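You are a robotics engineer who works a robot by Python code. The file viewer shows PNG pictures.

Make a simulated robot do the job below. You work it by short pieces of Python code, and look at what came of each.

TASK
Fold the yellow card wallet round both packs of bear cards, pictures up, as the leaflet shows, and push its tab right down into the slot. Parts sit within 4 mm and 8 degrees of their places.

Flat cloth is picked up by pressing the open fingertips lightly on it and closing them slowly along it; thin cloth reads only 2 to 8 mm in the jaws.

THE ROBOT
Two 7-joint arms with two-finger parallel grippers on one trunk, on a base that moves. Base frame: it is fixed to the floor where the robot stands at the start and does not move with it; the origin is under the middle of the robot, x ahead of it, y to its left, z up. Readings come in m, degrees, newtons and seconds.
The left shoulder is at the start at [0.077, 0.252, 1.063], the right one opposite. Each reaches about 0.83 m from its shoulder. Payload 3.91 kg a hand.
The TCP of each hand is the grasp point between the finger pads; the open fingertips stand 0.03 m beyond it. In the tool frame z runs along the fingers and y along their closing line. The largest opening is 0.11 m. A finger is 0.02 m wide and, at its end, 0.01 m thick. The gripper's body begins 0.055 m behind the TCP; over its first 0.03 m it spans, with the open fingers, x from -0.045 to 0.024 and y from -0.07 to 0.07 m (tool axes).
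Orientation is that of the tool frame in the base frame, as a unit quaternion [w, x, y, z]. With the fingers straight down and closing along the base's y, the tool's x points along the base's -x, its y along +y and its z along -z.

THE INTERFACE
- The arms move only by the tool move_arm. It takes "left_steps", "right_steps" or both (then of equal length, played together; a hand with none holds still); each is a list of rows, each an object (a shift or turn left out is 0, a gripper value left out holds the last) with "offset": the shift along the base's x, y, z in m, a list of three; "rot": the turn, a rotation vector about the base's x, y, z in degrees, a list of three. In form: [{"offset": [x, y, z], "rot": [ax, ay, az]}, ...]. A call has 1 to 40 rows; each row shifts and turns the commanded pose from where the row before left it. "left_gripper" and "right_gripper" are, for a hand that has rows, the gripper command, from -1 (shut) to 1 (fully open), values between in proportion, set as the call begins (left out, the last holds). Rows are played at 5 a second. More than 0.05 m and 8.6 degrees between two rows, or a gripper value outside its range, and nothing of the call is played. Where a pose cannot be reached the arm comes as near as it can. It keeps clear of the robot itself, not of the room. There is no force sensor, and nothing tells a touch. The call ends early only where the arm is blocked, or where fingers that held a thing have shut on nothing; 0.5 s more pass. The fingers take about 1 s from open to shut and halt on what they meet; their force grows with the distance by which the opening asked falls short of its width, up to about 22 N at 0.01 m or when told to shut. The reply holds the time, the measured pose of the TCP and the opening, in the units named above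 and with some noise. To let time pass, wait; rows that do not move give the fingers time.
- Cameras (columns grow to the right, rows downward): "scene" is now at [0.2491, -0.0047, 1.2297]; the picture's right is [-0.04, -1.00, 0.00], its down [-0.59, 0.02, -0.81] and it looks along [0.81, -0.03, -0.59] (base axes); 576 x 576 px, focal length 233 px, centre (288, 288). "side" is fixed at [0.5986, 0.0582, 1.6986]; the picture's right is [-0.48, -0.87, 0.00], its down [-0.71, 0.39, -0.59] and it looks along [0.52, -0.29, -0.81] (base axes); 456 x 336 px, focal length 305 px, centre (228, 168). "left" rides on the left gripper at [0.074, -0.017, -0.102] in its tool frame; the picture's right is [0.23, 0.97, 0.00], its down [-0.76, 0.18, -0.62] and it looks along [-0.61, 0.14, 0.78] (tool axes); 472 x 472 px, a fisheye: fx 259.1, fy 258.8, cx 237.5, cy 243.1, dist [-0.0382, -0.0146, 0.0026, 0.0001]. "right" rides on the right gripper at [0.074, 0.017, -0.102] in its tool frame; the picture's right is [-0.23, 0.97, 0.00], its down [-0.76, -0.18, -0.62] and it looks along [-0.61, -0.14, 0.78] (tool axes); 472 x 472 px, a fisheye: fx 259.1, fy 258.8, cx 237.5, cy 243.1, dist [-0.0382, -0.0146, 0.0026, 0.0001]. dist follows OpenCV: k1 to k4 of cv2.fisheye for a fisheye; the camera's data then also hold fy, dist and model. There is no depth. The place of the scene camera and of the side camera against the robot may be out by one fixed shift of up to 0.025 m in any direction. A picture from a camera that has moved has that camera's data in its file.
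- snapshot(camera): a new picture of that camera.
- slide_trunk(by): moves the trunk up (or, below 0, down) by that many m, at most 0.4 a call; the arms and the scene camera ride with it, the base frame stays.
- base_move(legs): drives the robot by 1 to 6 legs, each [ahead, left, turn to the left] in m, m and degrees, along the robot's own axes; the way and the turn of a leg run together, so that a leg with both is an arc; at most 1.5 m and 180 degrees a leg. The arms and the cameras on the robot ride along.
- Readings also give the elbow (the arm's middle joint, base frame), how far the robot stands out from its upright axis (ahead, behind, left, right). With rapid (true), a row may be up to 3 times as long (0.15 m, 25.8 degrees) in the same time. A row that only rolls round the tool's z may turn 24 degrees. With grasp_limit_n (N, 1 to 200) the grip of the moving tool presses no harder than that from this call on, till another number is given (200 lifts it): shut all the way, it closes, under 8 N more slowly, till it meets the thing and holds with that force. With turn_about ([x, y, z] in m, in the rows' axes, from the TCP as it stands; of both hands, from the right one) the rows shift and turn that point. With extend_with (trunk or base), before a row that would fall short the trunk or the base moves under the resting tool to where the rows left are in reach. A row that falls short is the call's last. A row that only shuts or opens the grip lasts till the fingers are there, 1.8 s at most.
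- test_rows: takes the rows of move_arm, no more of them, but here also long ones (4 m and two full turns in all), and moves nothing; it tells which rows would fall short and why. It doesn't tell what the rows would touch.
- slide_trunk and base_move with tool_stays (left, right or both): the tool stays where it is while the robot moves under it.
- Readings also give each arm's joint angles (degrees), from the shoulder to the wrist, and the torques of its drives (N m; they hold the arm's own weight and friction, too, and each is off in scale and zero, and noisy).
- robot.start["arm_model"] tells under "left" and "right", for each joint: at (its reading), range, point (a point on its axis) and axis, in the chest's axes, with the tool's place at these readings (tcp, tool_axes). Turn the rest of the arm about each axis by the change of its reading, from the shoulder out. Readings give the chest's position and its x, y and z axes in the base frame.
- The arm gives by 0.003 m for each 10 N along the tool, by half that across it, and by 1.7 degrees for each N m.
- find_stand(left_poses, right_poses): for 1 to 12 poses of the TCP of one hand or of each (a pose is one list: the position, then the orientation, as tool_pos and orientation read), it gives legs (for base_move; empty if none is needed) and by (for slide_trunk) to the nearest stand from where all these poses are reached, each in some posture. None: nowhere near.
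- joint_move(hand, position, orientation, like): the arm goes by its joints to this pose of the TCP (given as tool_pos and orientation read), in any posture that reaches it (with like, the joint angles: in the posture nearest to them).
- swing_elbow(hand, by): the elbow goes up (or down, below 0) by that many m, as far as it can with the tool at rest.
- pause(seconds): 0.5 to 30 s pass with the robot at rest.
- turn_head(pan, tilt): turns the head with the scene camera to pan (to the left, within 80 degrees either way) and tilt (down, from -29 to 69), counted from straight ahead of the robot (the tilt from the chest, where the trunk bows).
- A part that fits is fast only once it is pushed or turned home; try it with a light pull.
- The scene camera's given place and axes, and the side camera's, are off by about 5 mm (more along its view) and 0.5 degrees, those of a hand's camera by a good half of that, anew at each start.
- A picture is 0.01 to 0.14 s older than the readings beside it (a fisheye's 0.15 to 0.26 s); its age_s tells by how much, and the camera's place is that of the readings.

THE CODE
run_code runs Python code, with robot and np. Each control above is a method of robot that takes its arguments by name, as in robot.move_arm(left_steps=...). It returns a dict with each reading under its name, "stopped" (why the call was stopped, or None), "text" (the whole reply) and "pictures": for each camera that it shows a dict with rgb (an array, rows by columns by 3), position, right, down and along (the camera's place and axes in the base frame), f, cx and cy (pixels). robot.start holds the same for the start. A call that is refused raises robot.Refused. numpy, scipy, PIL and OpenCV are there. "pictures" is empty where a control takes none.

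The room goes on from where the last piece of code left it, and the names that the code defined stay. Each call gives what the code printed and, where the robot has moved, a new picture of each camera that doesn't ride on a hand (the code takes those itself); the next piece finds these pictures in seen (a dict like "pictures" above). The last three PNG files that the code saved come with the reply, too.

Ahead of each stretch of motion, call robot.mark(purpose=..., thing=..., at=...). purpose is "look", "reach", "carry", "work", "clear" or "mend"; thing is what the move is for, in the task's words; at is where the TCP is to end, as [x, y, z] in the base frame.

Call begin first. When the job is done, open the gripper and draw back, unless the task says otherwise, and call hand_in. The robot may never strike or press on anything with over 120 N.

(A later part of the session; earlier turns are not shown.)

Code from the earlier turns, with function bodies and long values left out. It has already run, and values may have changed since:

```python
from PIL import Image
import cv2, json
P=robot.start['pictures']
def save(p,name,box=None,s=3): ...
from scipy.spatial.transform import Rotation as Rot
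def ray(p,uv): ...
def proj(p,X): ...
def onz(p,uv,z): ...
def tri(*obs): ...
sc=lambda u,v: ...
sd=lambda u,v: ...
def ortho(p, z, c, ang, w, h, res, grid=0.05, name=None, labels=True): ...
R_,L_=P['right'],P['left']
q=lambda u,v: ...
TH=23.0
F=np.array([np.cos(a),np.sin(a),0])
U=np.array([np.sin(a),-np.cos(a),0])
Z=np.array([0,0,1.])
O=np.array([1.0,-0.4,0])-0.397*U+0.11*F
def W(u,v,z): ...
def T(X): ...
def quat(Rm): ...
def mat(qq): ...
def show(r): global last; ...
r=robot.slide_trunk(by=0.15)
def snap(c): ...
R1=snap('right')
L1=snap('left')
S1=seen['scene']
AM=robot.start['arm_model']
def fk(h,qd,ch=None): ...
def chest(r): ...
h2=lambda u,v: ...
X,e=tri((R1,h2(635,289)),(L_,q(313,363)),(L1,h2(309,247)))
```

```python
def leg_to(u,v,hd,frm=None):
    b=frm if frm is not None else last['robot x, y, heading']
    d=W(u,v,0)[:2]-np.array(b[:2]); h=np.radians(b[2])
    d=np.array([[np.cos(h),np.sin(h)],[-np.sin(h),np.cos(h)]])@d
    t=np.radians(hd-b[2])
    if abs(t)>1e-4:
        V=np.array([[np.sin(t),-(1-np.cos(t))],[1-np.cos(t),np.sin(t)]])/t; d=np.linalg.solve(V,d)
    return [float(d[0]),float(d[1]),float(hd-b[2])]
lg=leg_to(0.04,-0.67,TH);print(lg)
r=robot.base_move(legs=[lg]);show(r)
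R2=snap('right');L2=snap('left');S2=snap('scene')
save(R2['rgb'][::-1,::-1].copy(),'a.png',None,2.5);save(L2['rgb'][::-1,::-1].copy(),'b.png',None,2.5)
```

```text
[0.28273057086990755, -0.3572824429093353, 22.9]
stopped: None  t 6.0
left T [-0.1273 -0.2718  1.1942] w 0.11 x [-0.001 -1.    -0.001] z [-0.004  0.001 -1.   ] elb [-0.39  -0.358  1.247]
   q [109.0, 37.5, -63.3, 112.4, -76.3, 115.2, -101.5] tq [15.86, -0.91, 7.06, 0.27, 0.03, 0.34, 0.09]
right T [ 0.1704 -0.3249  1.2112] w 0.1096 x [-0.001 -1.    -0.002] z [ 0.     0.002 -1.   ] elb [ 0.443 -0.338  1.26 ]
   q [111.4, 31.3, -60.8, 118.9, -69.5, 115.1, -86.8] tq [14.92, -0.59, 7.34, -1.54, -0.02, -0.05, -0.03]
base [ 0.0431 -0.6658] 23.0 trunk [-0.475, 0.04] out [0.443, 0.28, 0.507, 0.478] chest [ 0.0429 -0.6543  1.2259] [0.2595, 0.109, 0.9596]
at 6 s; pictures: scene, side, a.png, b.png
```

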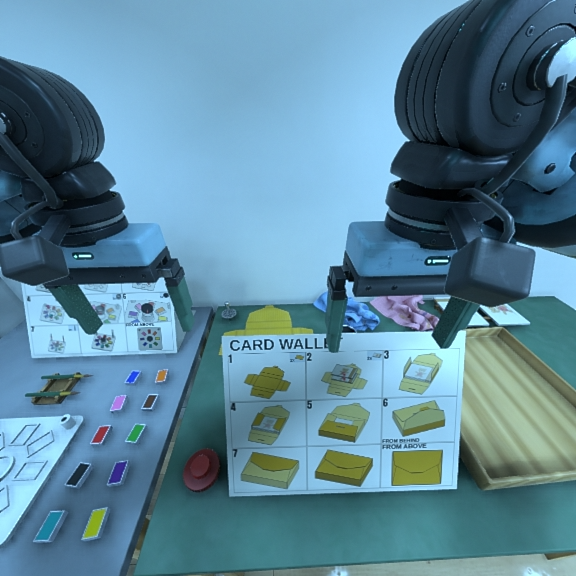

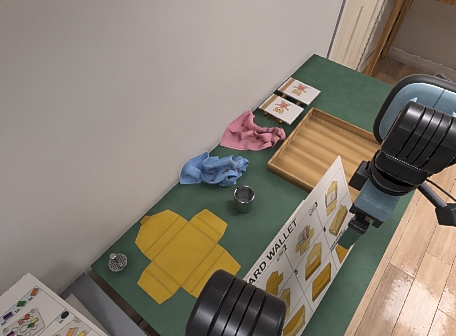

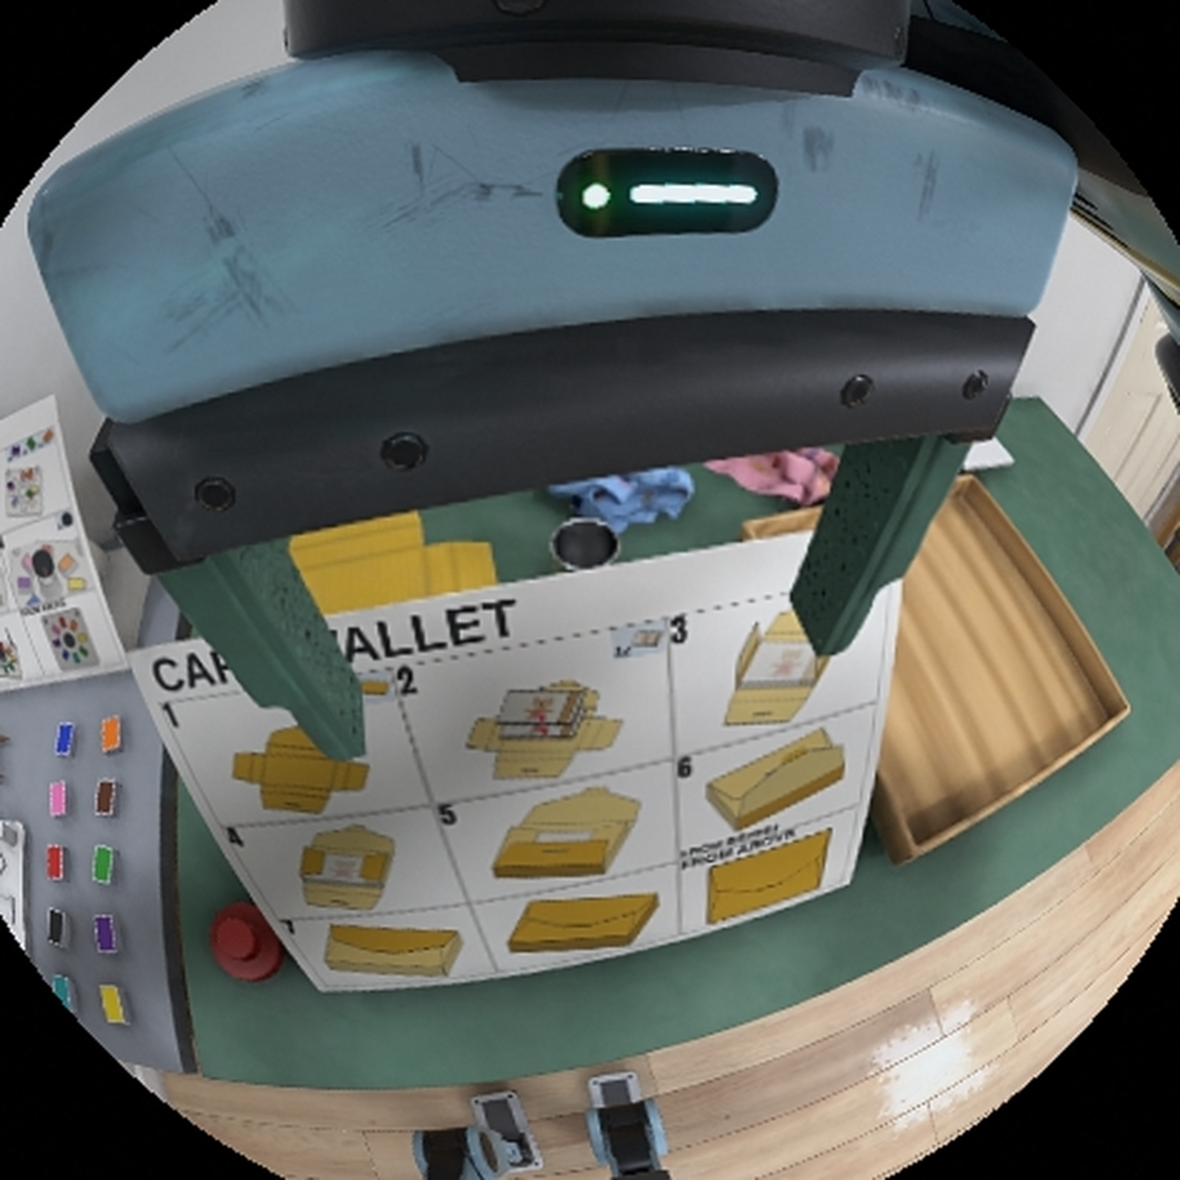

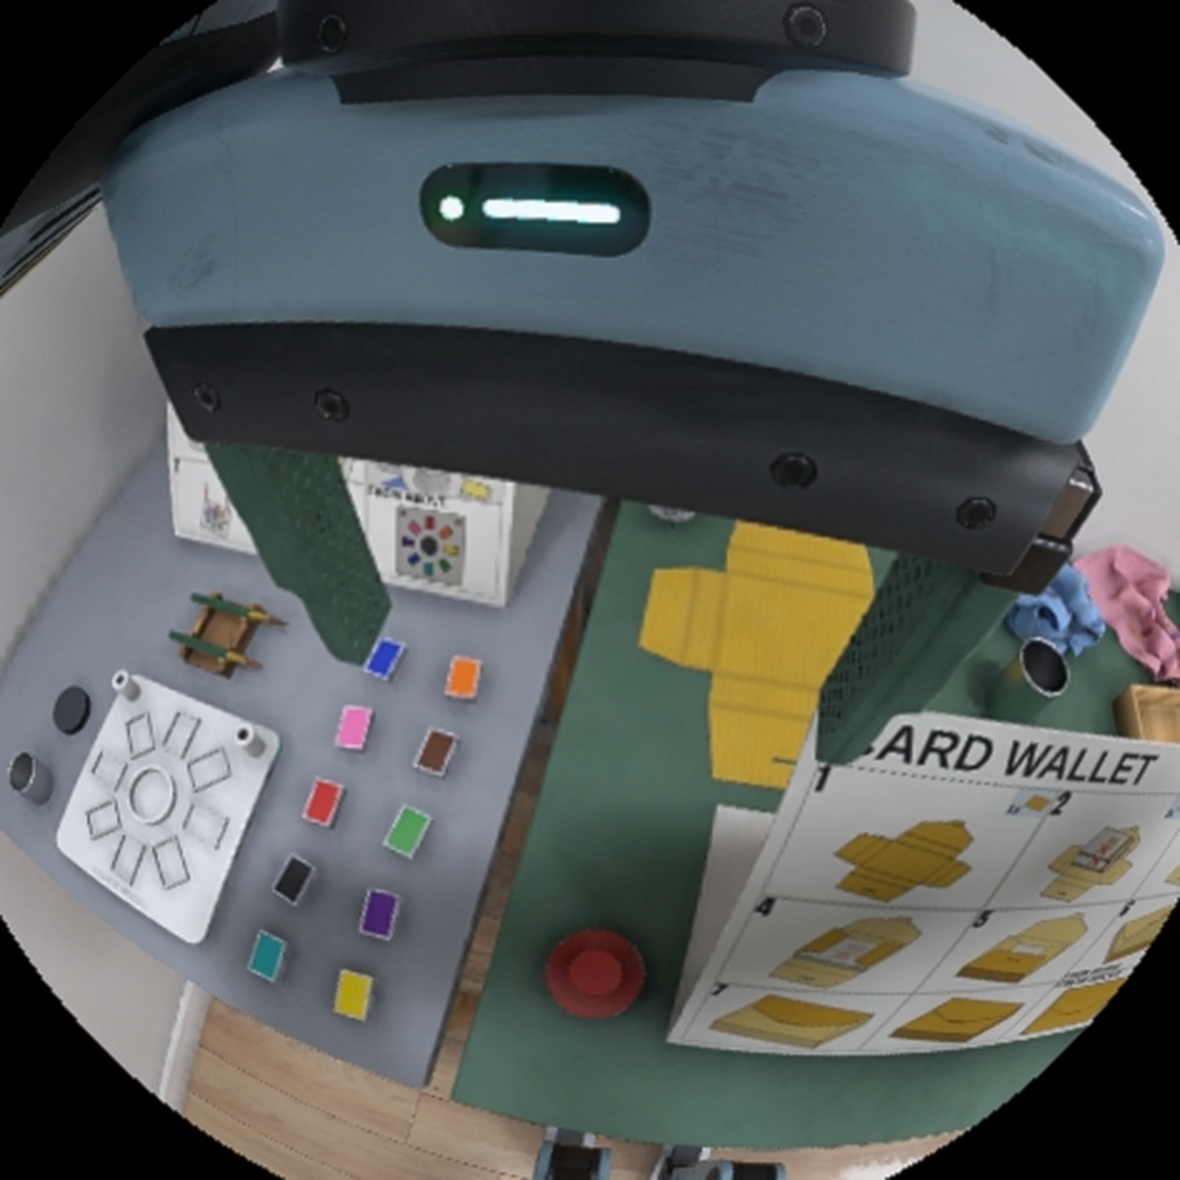

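```python
def snapn(c,n=4):
    ps=[snap(c) for _ in range(n)]
    p=dict(ps[-1]); p['rgb']=np.mean([x['rgb'].astype(np.float32) for x in ps],0).round().astype(np.uint8)
    for k in ('position','right','down','along'): p[k]=np.mean([x[k] for x in ps],0)
    return p
S2=snapn('scene');R2=snapn('right');L2=snapn('left');D2=snapn('side')
save(S2,'a.png',(218,328,470,500),5.5)
save(R2['rgb'][::-1,::-1].copy(),'b.png',(165,230,365,395),7)
```

```text
at 6 s; pictures: a.png, b.png
```

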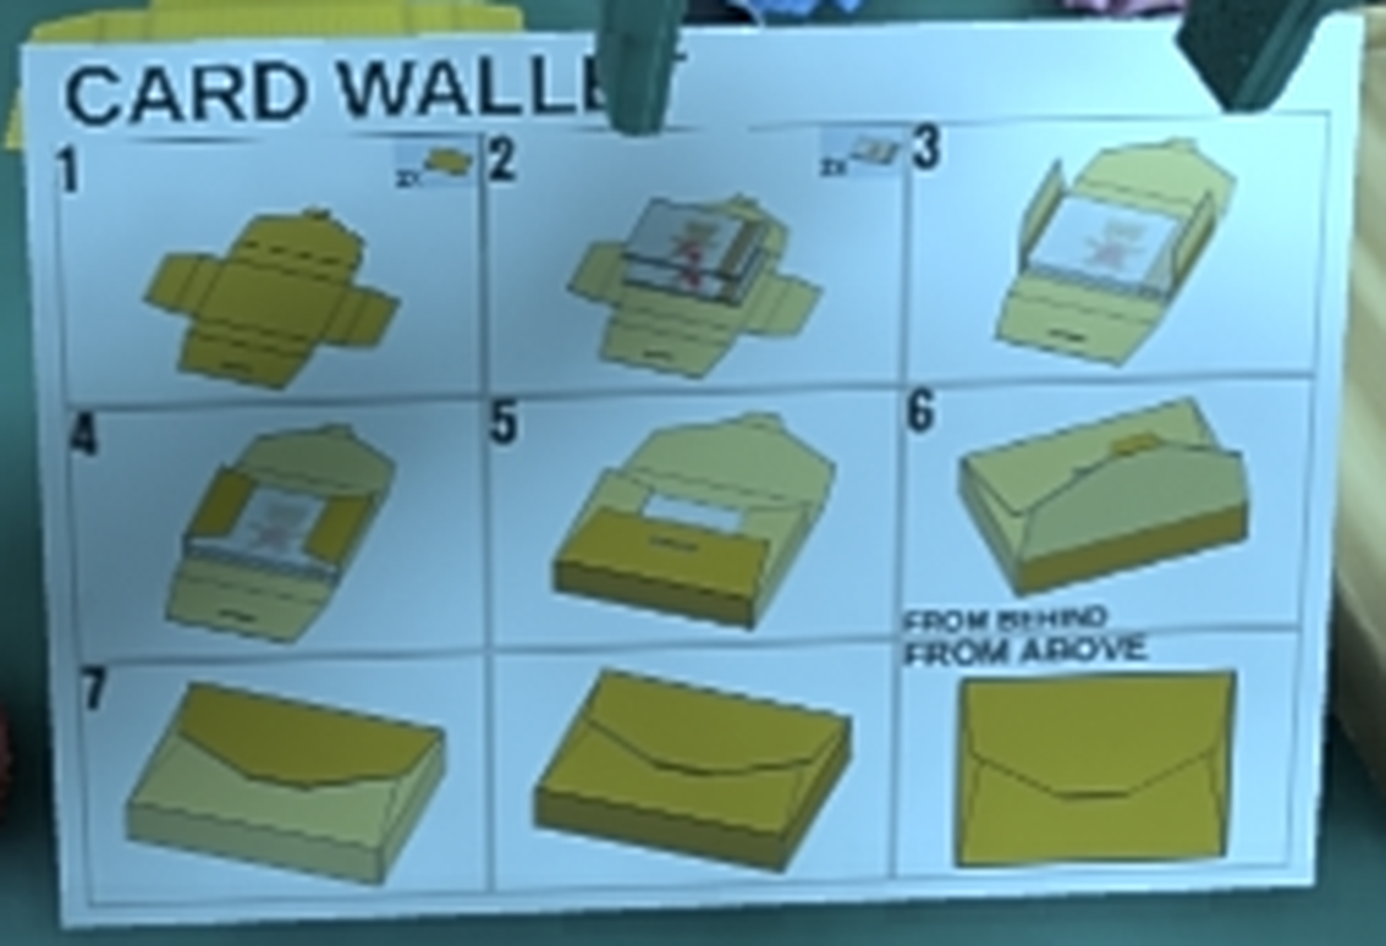

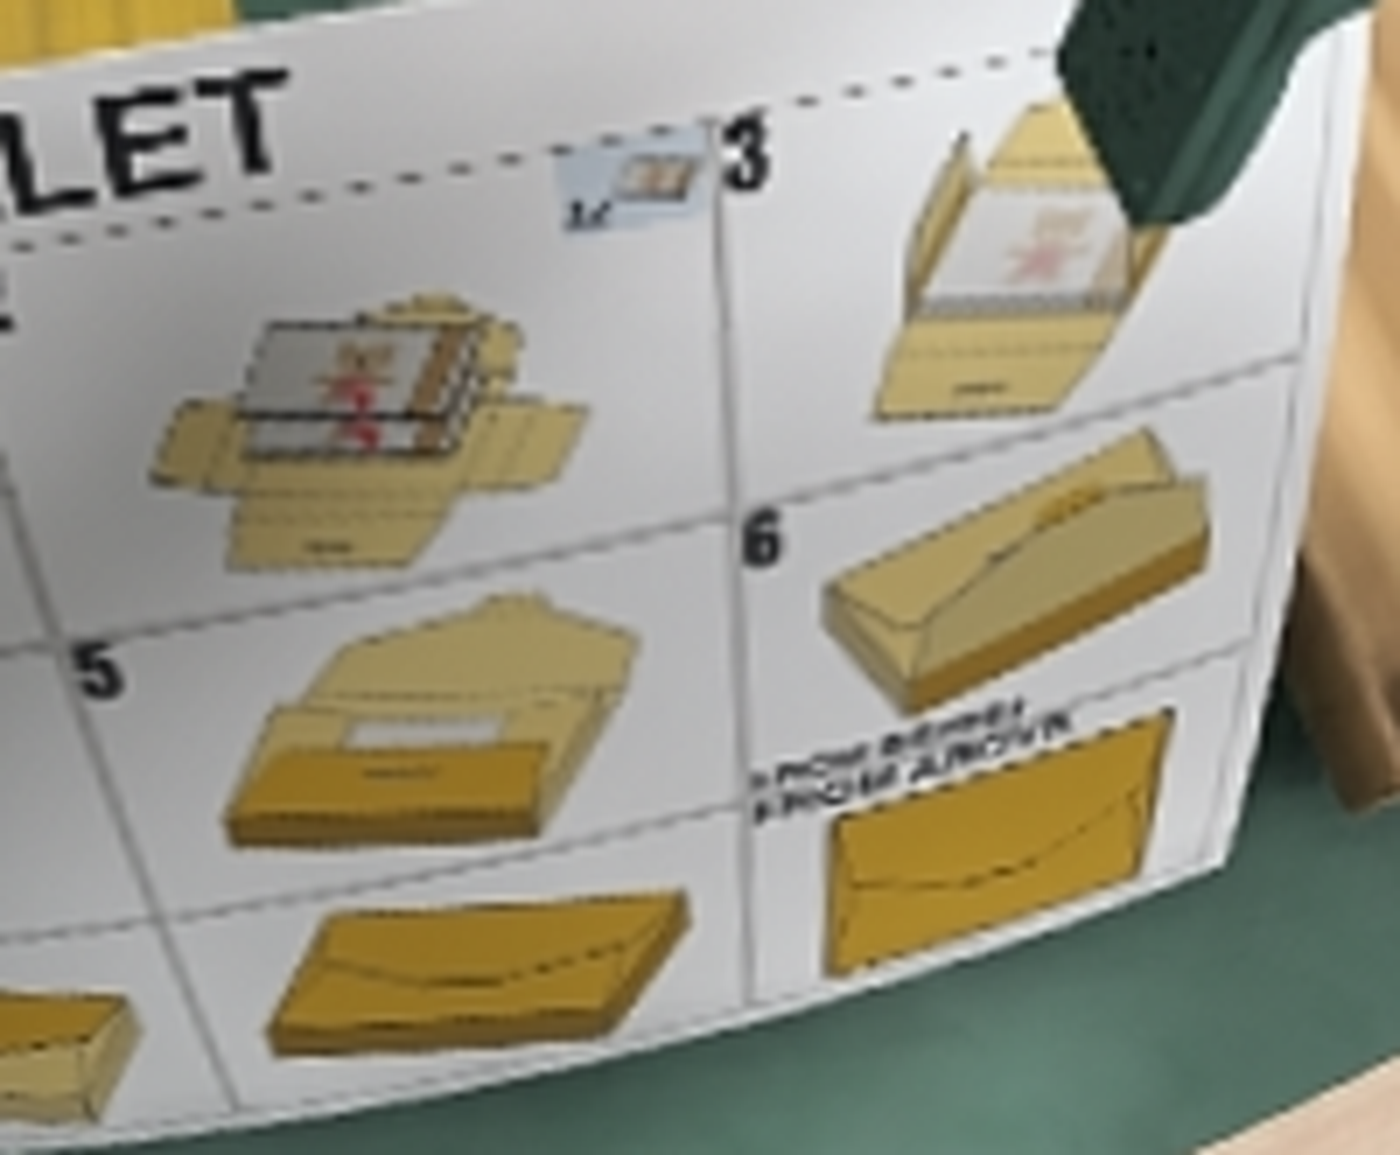

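```python
def zoom(p,box,s,name,step=10,pts=None):
    im=Image.fromarray(p['rgb']).crop(box); im=np.array(im.resize((int(im.width*s),int(im.height*s)),Image.BICUBIC))
    for x in range((box[0]//step+1)*step,box[2],step):
        X=int((x-box[0])*s); cv2.line(im,(X,0),(X,8),(255,0,0),1); cv2.putText(im,str(x),(X-12,20),0,0.4,(255,0,0),1)
    for y in range((box[1]//step+1)*step,box[3],step):
        Y=int((y-box[1])*s); cv2.line(im,(0,Y),(8,Y),(255,0,0),1); cv2.putText(im,str(y),(10,Y+4),0,0.4,(255,0,0),1)
    if pts is not None:
        for u,v in pts: cv2.circle(im,(int((u-box[0])*s),int((v-box[1])*s)),3,(255,0,255),1)
    Image.fromarray(im).save(name)
zoom(D2,(80,190,260,320),7,'a.png')
zoom(L2,(100,130,250,290),7,'b.png')
zoom(D2,(245,65,335,135),12,'c.png')
```

```text
at 6 s; pictures: a.png, b.png, c.png
```

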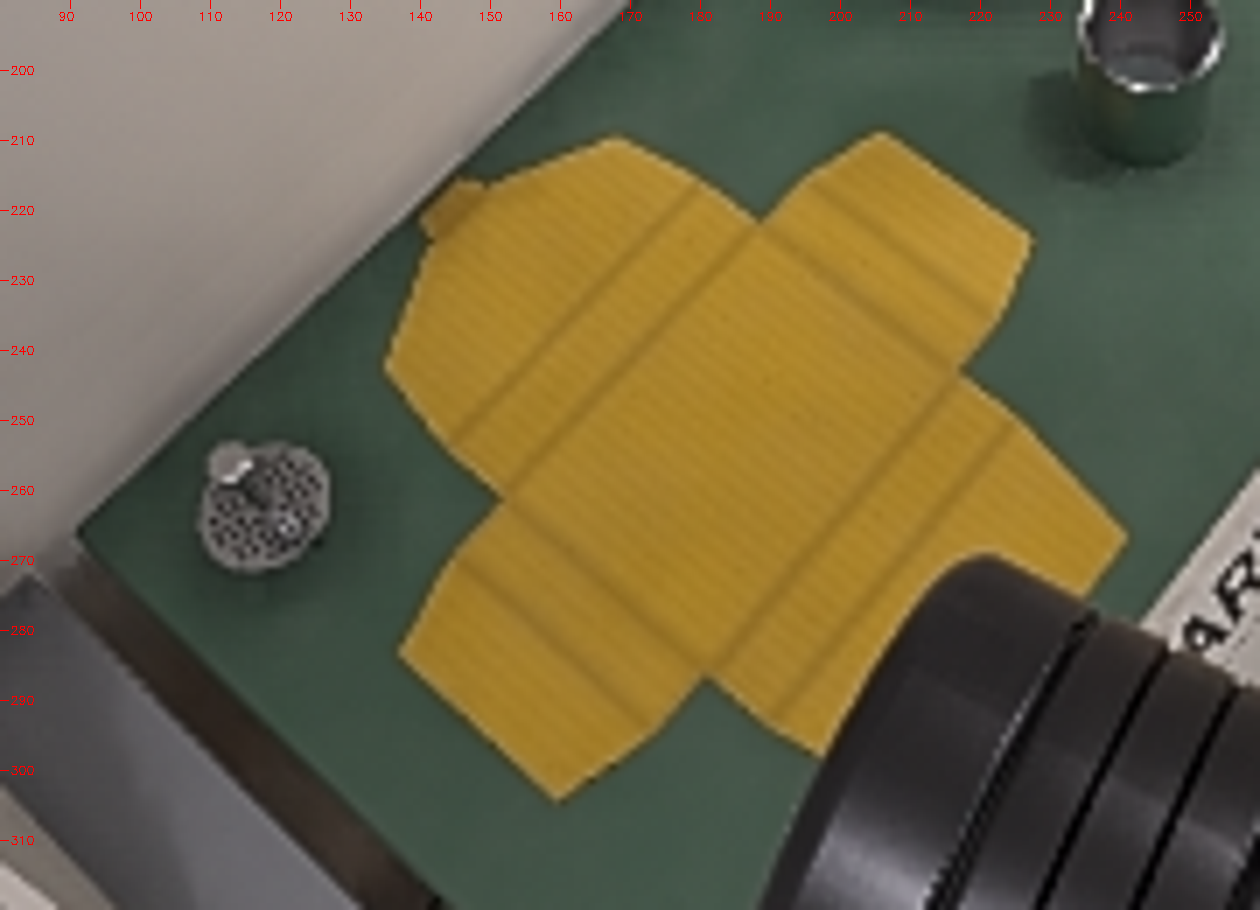

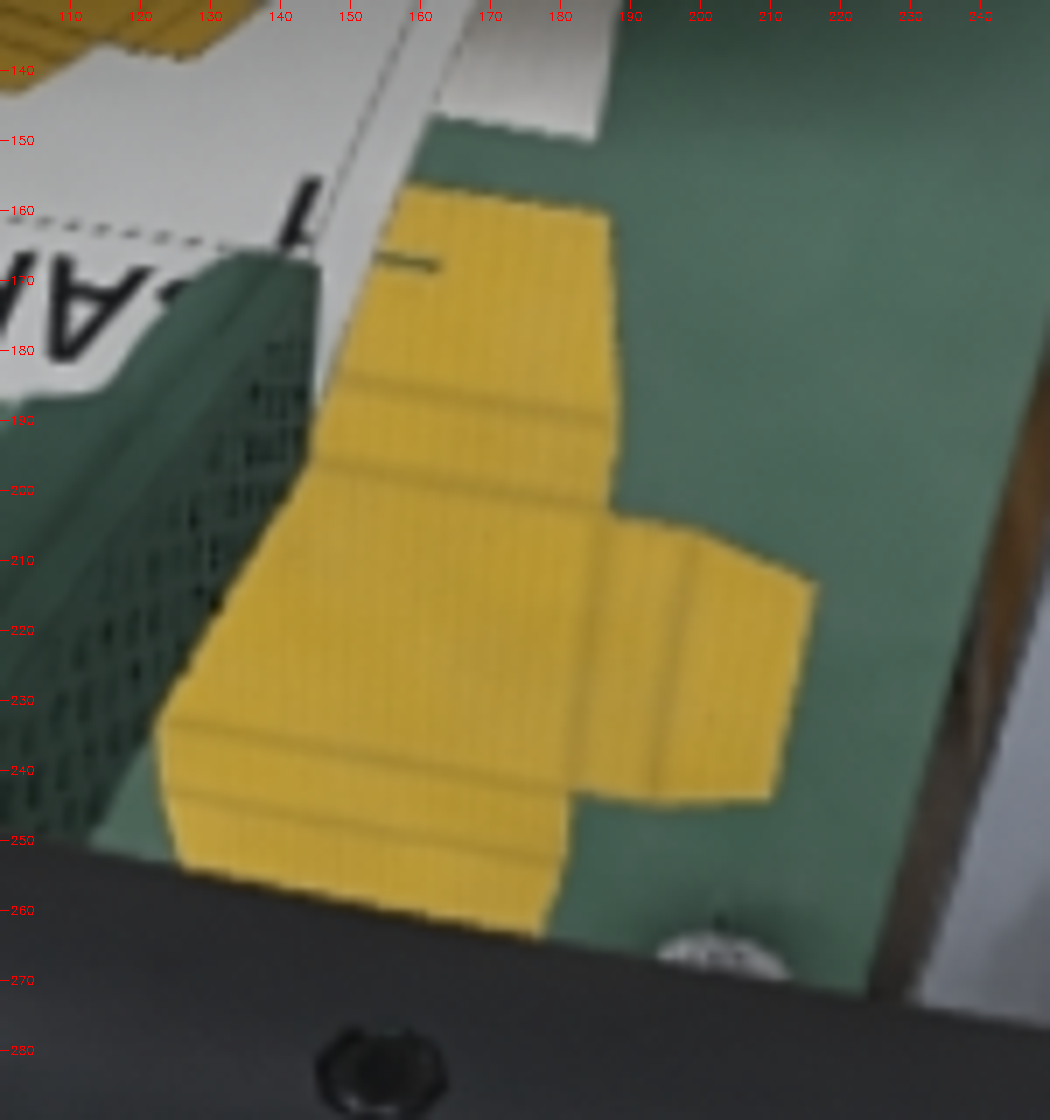

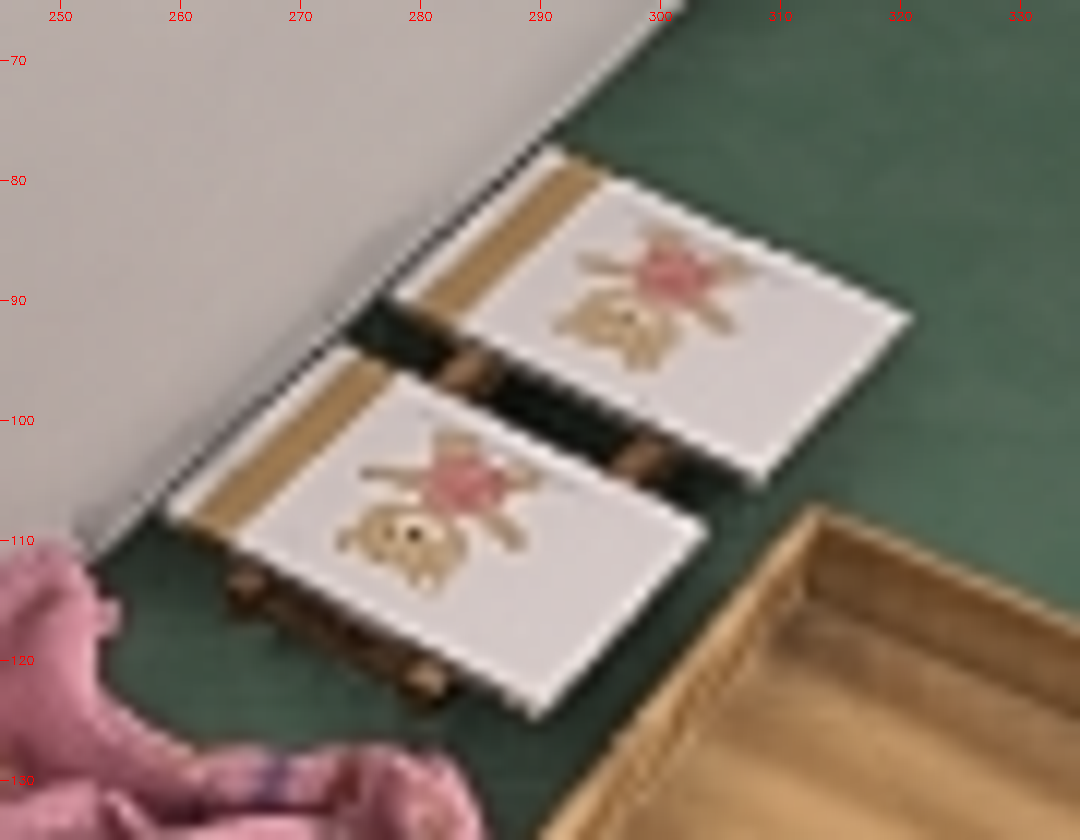

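```python
zl=lambda u,v:(100+u/7,130+v/7); zd=lambda u,v:(80+u/7,190+v/7)
for n,a,b in [('ff',zl(609,214),sd(637,918)),('foot',zl(595,142),sd(660,930)),('baseFL',zl(611,513),zd(706,678)),('wallF',zl(699,528),zd(656,734)),('flapF',zl(818,582),zd(557,801)),('flapB',zl(773,799),zd(398,654)),('wallB',zl(655,804),zd(452,555)),('baseBL',zl(571,793),zd(502,497))]:
    X,e=tri((L2,a),(D2,b)); print(n,T(X),e)
fl=lambda u,v:(472-u/2.5,472-v/2.5)
X,e=tri((R_,q(722,643)),(R1,h2(558,428)),(L_,q(177,543)),(L1,h2(205,363)),(R2,fl(322,991)),(L2,fl(667,1042)));print('leaf BL',T(X),e)
X,e=tri((R1,h2(622,303)),(L_,q(294,368)),(L1,h2(290,252)),(R2,fl(205,1076)),(L2,fl(453,1100)));print('table FL',T(X),e)
X,e=tri((R2,fl(128,652)),(P['side'],sd(706,880)),(S2,(218+20/5.5,328+45/5.5)));print('leaf TL',T(X),e)
zoom(S2,(420,280,560,350),9,'a.png')
zoom(S2,(205,285,345,350),9,'b.png')
```

```text
ff [-0.0586 -0.153   0.8152] [0.0036, 0.0036]
foot [-0.0535 -0.1767  0.8226] [0.0047, 0.0047]
baseFL [-0.0725 -0.0488  0.8044] [0.0043, 0.0043]
wallF [-0.1003 -0.0461  0.7991] [0.004, 0.004]
flapF [-0.1419 -0.0304  0.7922] [0.0044, 0.0044]
flapB [-0.1425  0.0603  0.7959] [0.0043, 0.0043]
wallB [-0.1012  0.0725  0.796 ] [0.0041, 0.0041]
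baseBL [-0.0709  0.073   0.7979] [0.0043, 0.0043]
leaf BL [-0.049  -0.3667  0.82  ] [0.0003, 0.0032, 0.0022, 0.0009, 0.0014, 0.0012]
table FL [-0.1845 -0.4536  0.8084] [0.0041, 0.0048, 0.0021, 0.0001, 0.0018]
leaf TL [-0.053  -0.2146  1.085 ] [0.0068, 0.0041, 0.0079]
at 6 s; pictures: a.png, b.png
```

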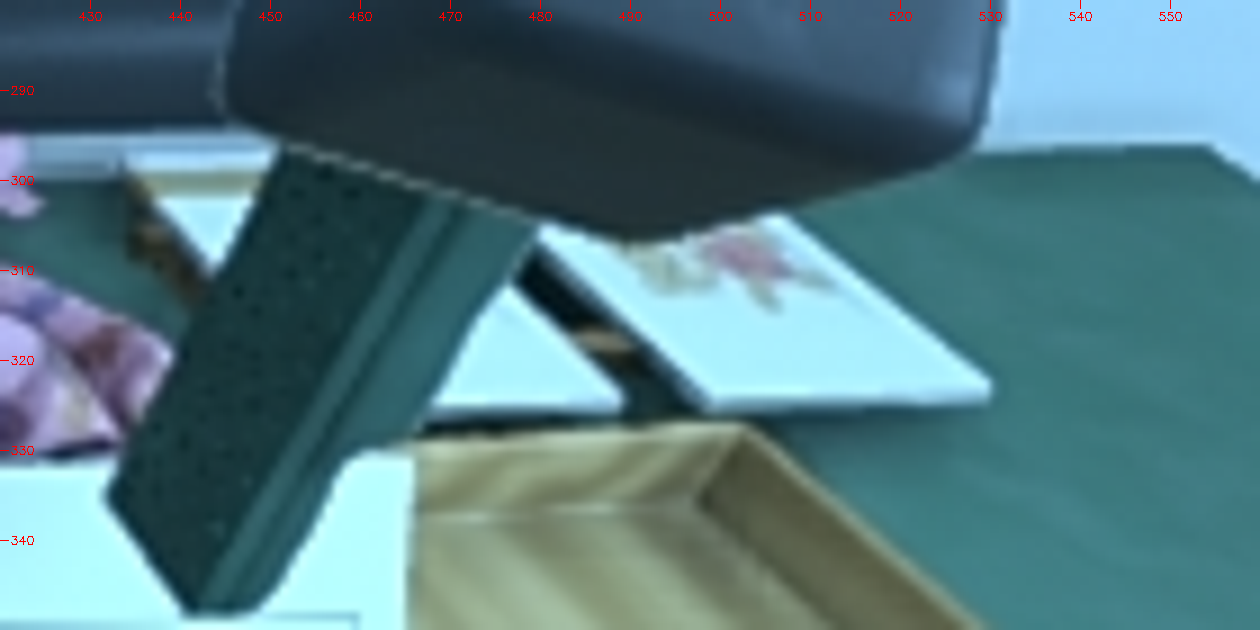

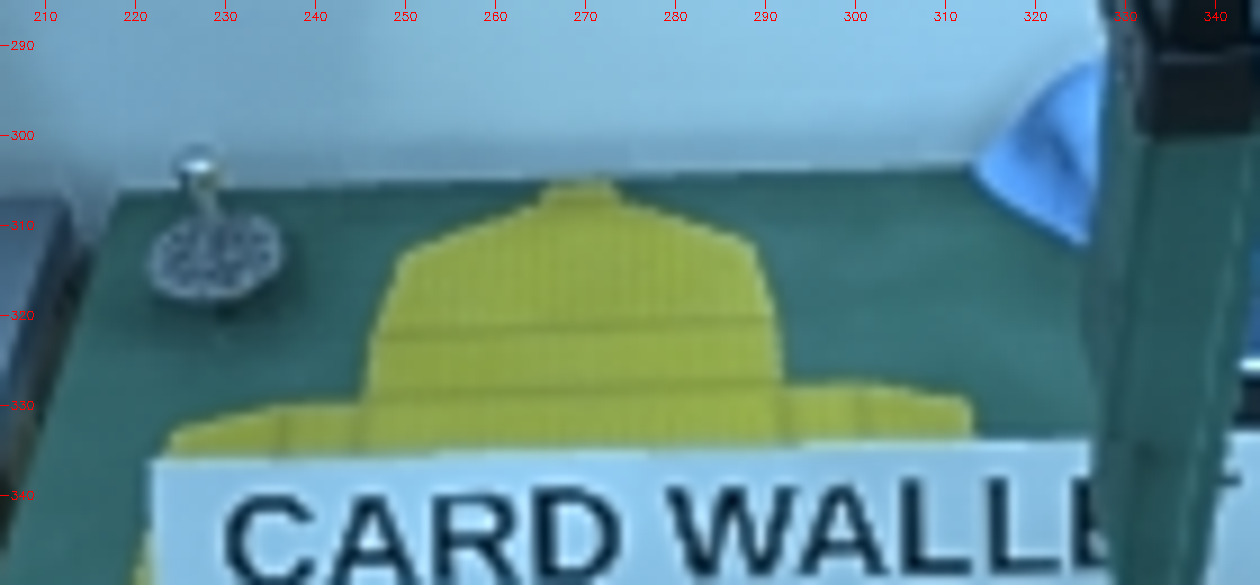

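```python
zp=lambda u,v:(245+u/12,65+v/12)
X,e=tri((S2,(420+992/9,280+383/9)),(D2,zp(914,317)));print(T(X),e)
X,e=tri((S2,(420+122/9,280+158/9)),(D2,zp(165,510)));print(T(X),e)
X,e=tri((S2,(420+1208/9,280+145/9)),(D2,sd(943,161)));print('tableBR',T(X),e)
X,e=tri((S2,(205+118/9,285+192/9)),(D2,zd(76,535)));print('tableBL',T(X),e)
X,e=tri((S2,(420+745/9,280+421/9)),(D2,zp(815,505)));print('tray',T(X),e)
X,e=tri((S2,(205+198/9,285+168/9)),(D2,zd(230,463)));print('knob',T(X),e)
X,e=tri((R2,fl(586,545)),(L2,fl(1045,667)));print('cup top',T(X),e)
for c in [(165,510),(340,345),(708,532),(537,716),(392,298),(549,147),(914,317),(760,485)]: print(T(onz(D2,zp(*c),0.865)))
from scipy.optimize import least_squares
B=np.array([U,F,Z])   # base->table axes
def Rt(yaw=0,tx=0,ty=0):
    # tool orientation in table axes: fingers down, tool x toward robot; yaw about z; then lean (rotvec about u, v) deg
    R0=np.array([[0,-1,0],[-1,0,0],[0,0,-1.]]).T
    return Rot.from_rotvec([tx,ty,0],degrees=True).as_matrix()@Rot.from_euler('z',yaw,degrees=True).as_matrix()@R0
def chest_at(u,v,hd=0,lev=0.15):
    f=lev/0.15; x=0.0614+(0.0145-0.0614)*f; z=1.0732+0.1523*f; th=32.23+(16.35-32.23)*f
    Rz=Rot.from_euler('z',TH+hd,degrees=True).as_matrix()
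    return W(u,v,0)+Rz@np.array([x,0,z]), Rz@Rot.from_euler('y',th,degrees=True).as_matrix()
def ik(h,pt,Rtab,ch,q0=None,up=0.0):
    tp=W(*pt); tR=B.T@Rtab; rg=np.array(AM[h]['range'])
    if q0 is None: q0=np.array([90,20,-70,60,-80,80,-90.])
    q0=np.clip(q0,rg[:,0]+1,rg[:,1]-1)
    def res(x):
        p,Rm,pts,_=fk(h,x,ch)
        return np.r_[(p-tp)*100,cv2.Rodrigues(Rm@tR.T)[0].ravel()*20,(x-q0)*0.0005,up*(pts[3][2]-1.6)]
    s=least_squares(res,q0,bounds=(rg[:,0],rg[:,1]),x_scale=50,max_nfev=60)
    p,Rm,pts,_=fk(h,s.x,ch)
    return s.x,np.linalg.norm(p-tp),np.degrees(np.linalg.norm(cv2.Rodrigues(Rm@tR.T)[0])),T(pts)
for q4 in (2,10,20,30,45):
    o=fk('right',[90,20,-70,q4,-80,80,-90]); print(q4,np.linalg.norm(o[2][5]-o[2][1]))
```

```text
[0.8503 0.0129 0.8643] [0.0026, 0.0026]
[0.6246 0.1706 0.8499] [0.0027, 0.0027]
tableBR [1.1273 0.1849 0.8281] [0.0039, 0.0039]
tableBL [-0.1943  0.1948  0.8156] [0.0035, 0.0035]
tray [ 0.737  -0.0086  0.8718] [0.0026, 0.0026]
knob [-0.1395  0.1345  0.8783] [0.002, 0.002]
cup top [ 0.2352 -0.0397  0.888 ] [0.0016, 0.0016]
[0.6066 0.1616 0.865 ]
[0.7112 0.1609 0.865 ]
[0.7078 0.0152 0.865 ]
[0.6013 0.0159 0.865 ]
[0.743  0.1602 0.865 ]
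[0.848  0.1604 0.865 ]
[0.8456 0.0127 0.865 ]
[0.7381 0.0129 0.865 ]
2 0.6409427521526369
10 0.6427912575365887
20 0.6407053918721781
30 0.6337511600406031
45 0.6143180642741164
at 6 s; pictures: none, as the robot has not moved
```

```python
robot.mark(purpose='look',thing='table edge and packs of bear cards',at=list(last['right_tool_pos']))
r=robot.turn_head(pan=0,tilt=62);show(r);print({a:b for a,b in r['pictures']['scene'].items() if a!='rgb'})
```

```text
stopped: None  t 7.2
left T [-0.1283 -0.2715  1.1937] w 0.11 x [-0.001 -1.    -0.002] z [-0.002  0.002 -1.   ] elb [-0.394 -0.359  1.246]
   q [109.0, 37.5, -63.3, 112.4, -76.3, 115.2, -101.5] tq [15.98, -1.27, 7.06, 0.41, 0.1, 0.35, 0.11]
right T [ 0.169  -0.3277  1.2106] w 0.1096 x [-0.001 -1.    -0.004] z [ 0.003  0.004 -1.   ] elb [ 0.444 -0.343  1.26 ]
   q [111.4, 31.3, -60.8, 118.9, -69.5, 115.1, -86.8] tq [14.97, -0.15, 7.37, -1.55, -0.05, 0.04, -0.02]
base [ 0.0428 -0.666 ] 23.0 trunk [-0.475, 0.04] out [0.442, 0.28, 0.508, 0.476] chest [ 0.0415 -0.6546  1.226 ] [0.2585, 0.1095, 0.9598]
Traceback (most recent call last):
  File "code14", line 2, in <module>
    r=robot.turn_head(pan=0,tilt=62);show(r);print({a:b for a,b in r['pictures']['scene'].items() if a!='rgb'})
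                                                                   ~~~~~~~~~~~~~^^^^^^^^^
KeyError: 'scene'
at 7 s; pictures: scene, side
```

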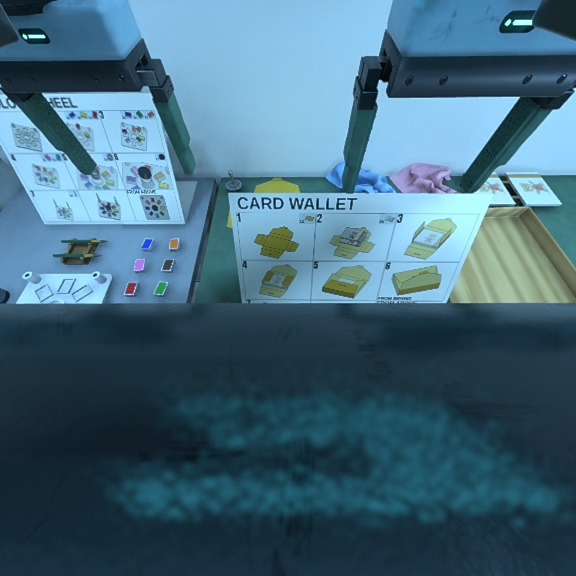

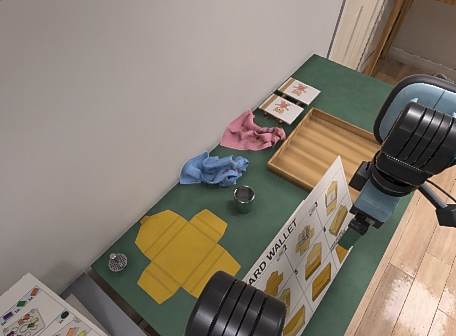

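```python
S3=seen['scene'];print({a:b for a,b in S3.items() if a!='rgb'})
r=robot.turn_head(pan=0,tilt=38)
robot.mark(purpose='reach',thing='packs of bear cards',at=list(W(0.80,0.09,0.88)))
r=robot.base_move(legs=[leg_to(0.73,-0.64,TH)]);show(r)
R4=snapn('right');L4=snapn('left');S4=snapn('scene');D4=snapn('side')
def flip(p): return p['rgb'][::-1,::-1].copy()
save(flip(R4),'a.png',None,2.5);save(flip(L4),'b.png',None,2.5);save(D4,'c.png',(256,0,456,336),4)
```

```text
{'position': array([ 0.474 , -0.2369,  1.3565]), 'right': array([ 0.3915, -0.9202,  0.    ]), 'down': array([-0.8124, -0.3457, -0.4695]), 'along': array([ 0.4321,  0.1838, -0.8829]), 'f': 233.1, 'cx': 288.0, 'cy': 288.0, 'age_s': 0.031}
stopped: None  t 15.6
left T [ 0.5613 -0.2466  1.1943] w 0.11 x [-0.001 -1.    -0.002] z [-0.002  0.002 -1.   ] elb [ 0.298 -0.331  1.246]
   q [109.0, 37.5, -63.3, 112.4, -76.3, 115.2, -101.5] tq [15.9, -1.08, 6.77, 0.51, 0.03, 0.3, 0.07]
right T [ 0.8582 -0.3036  1.2116] w 0.1096 x [-0.001 -1.    -0.004] z [ 0.001  0.004 -1.   ] elb [ 1.134 -0.318  1.261]
   q [111.4, 31.3, -60.8, 118.9, -69.5, 115.1, -86.8] tq [15.01, -0.46, 7.09, -1.78, -0.02, 0.0, 0.01]
base [ 0.7307 -0.6473] 23.0 trunk [-0.475, 0.04] out [0.442, 0.28, 0.508, 0.476] chest [ 0.7294 -0.6309  1.2259] [0.2586, 0.1093, 0.9598]
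at 16 s; pictures: scene, side, a.png, b.png, c.png
```

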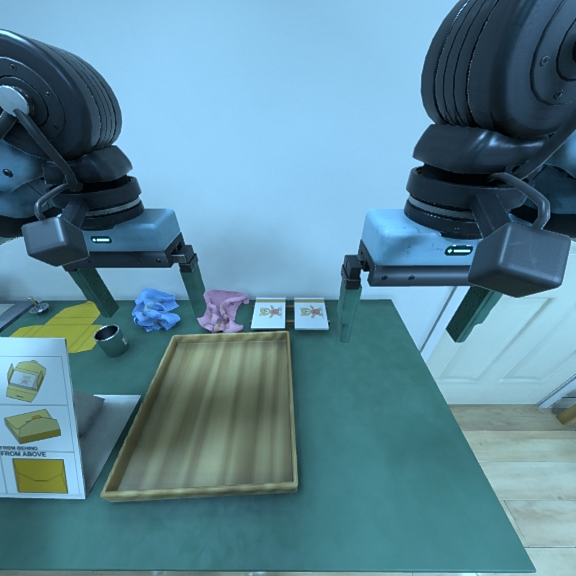

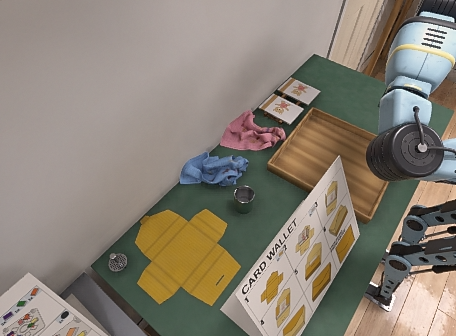

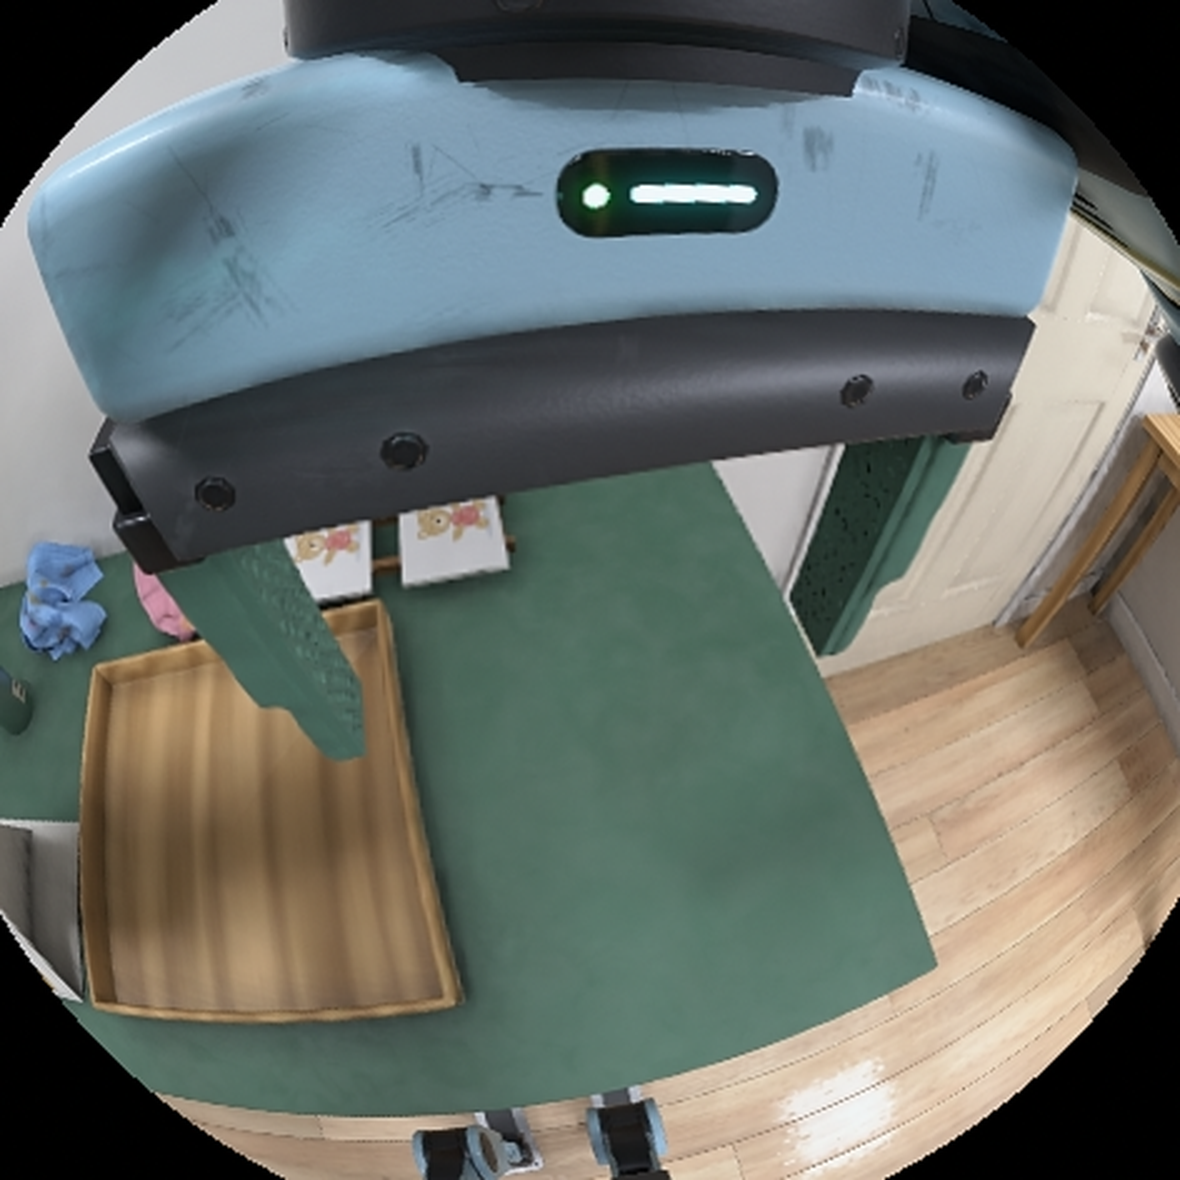

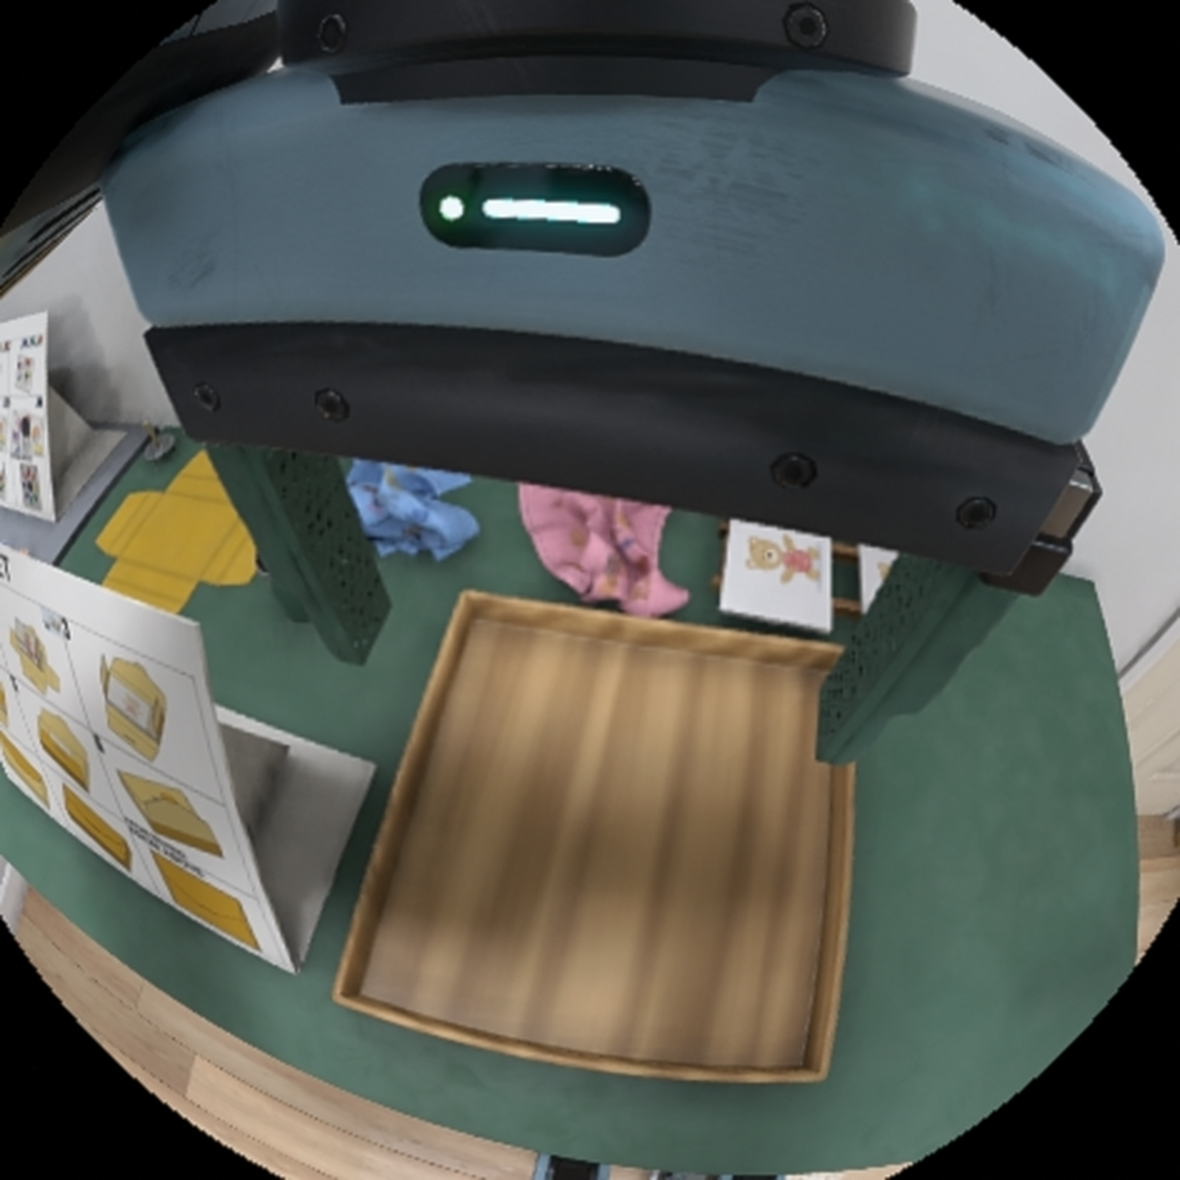

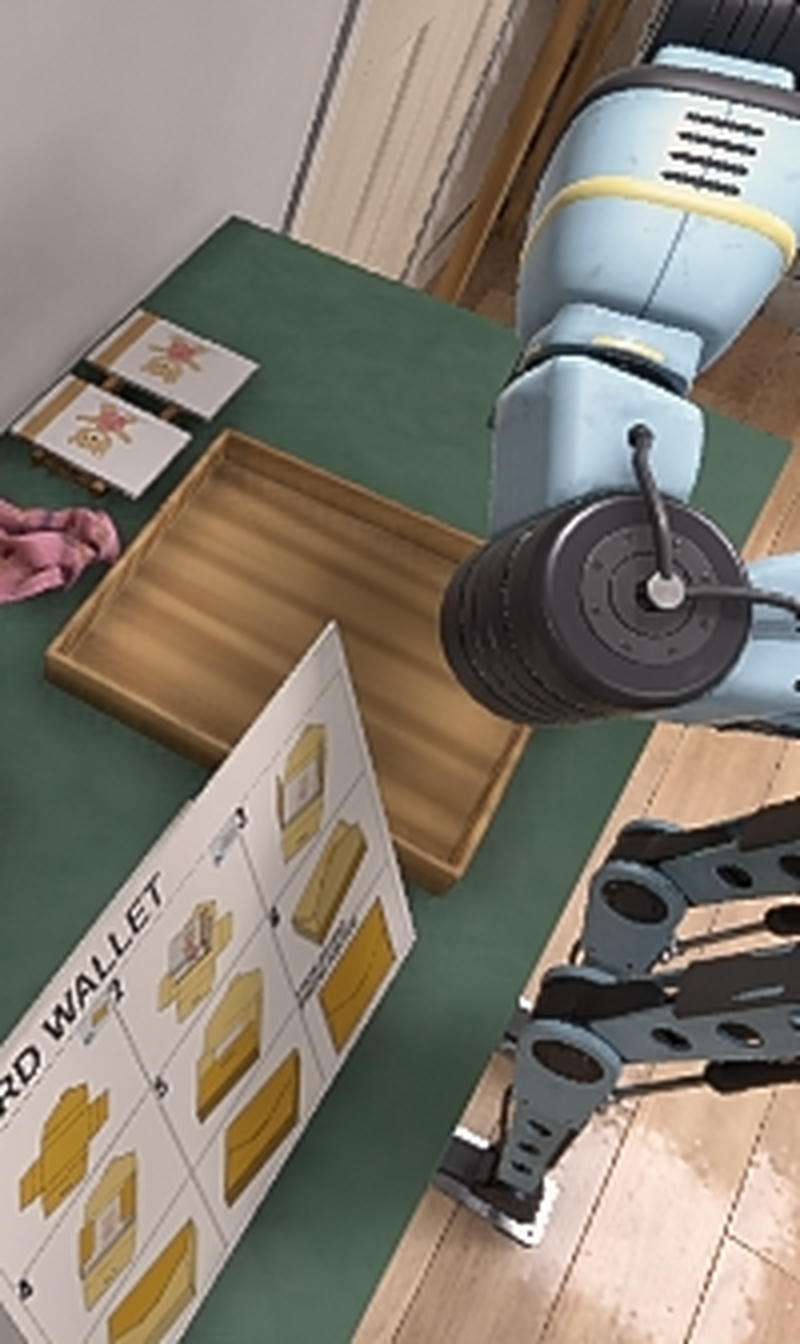

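```python
X,e=tri((R1,h2(362,457)),(R_,q(471,644)),(P['scene'],(430,394)));print('shelf item',T(X),e)
def onu(p,uv,u):
    o,d=ray(p,uv); t=(u-(o-O)@U)/(d@U); return T(o+t*d)
def onv(p,uv,v):
    o,d=ray(p,uv); t=(v-(o-O)@F)/(d@F); return T(o+t*d)
c4=lambda u,v:(256+u/4,v/4)
for n,c in [('kneefront',(520,1040)),('shin',(510,1120)),('shin2',(503,1170)),('ankle',(505,1205)),('thigh',(640,1005)),('thigh2',(795,985))]:
    print(n,onu(D4,c4(*c),0.73-0.115-0.045))
pts=[proj(D4,W(u,v,0.82))[0] for u in (0.58,0.73,0.88) for v in np.arange(-0.45,-0.7,-0.025)]
zoom(D4,(356,100,456,260),6,'a.png',pts=pts)
zoom(S4,(240,290,340,345),12,'b.png')
zoom(S4,(0,285,140,365),9,'c.png')
```

```text
shelf item [ 0.0278 -0.544   0.936 ] [0.0523, 0.0149, 0.0454]
kneefront [ 0.57   -0.5476  0.4473]
shin [ 0.57   -0.6049  0.2866]
shin2 [ 0.57   -0.6455  0.1703]
ankle [ 0.57   -0.6809  0.0919]
thigh [ 0.57   -0.5894  0.6133]
thigh2 [ 0.57   -0.6467  0.7496]
at 16 s; pictures: a.png, b.png, c.png
```

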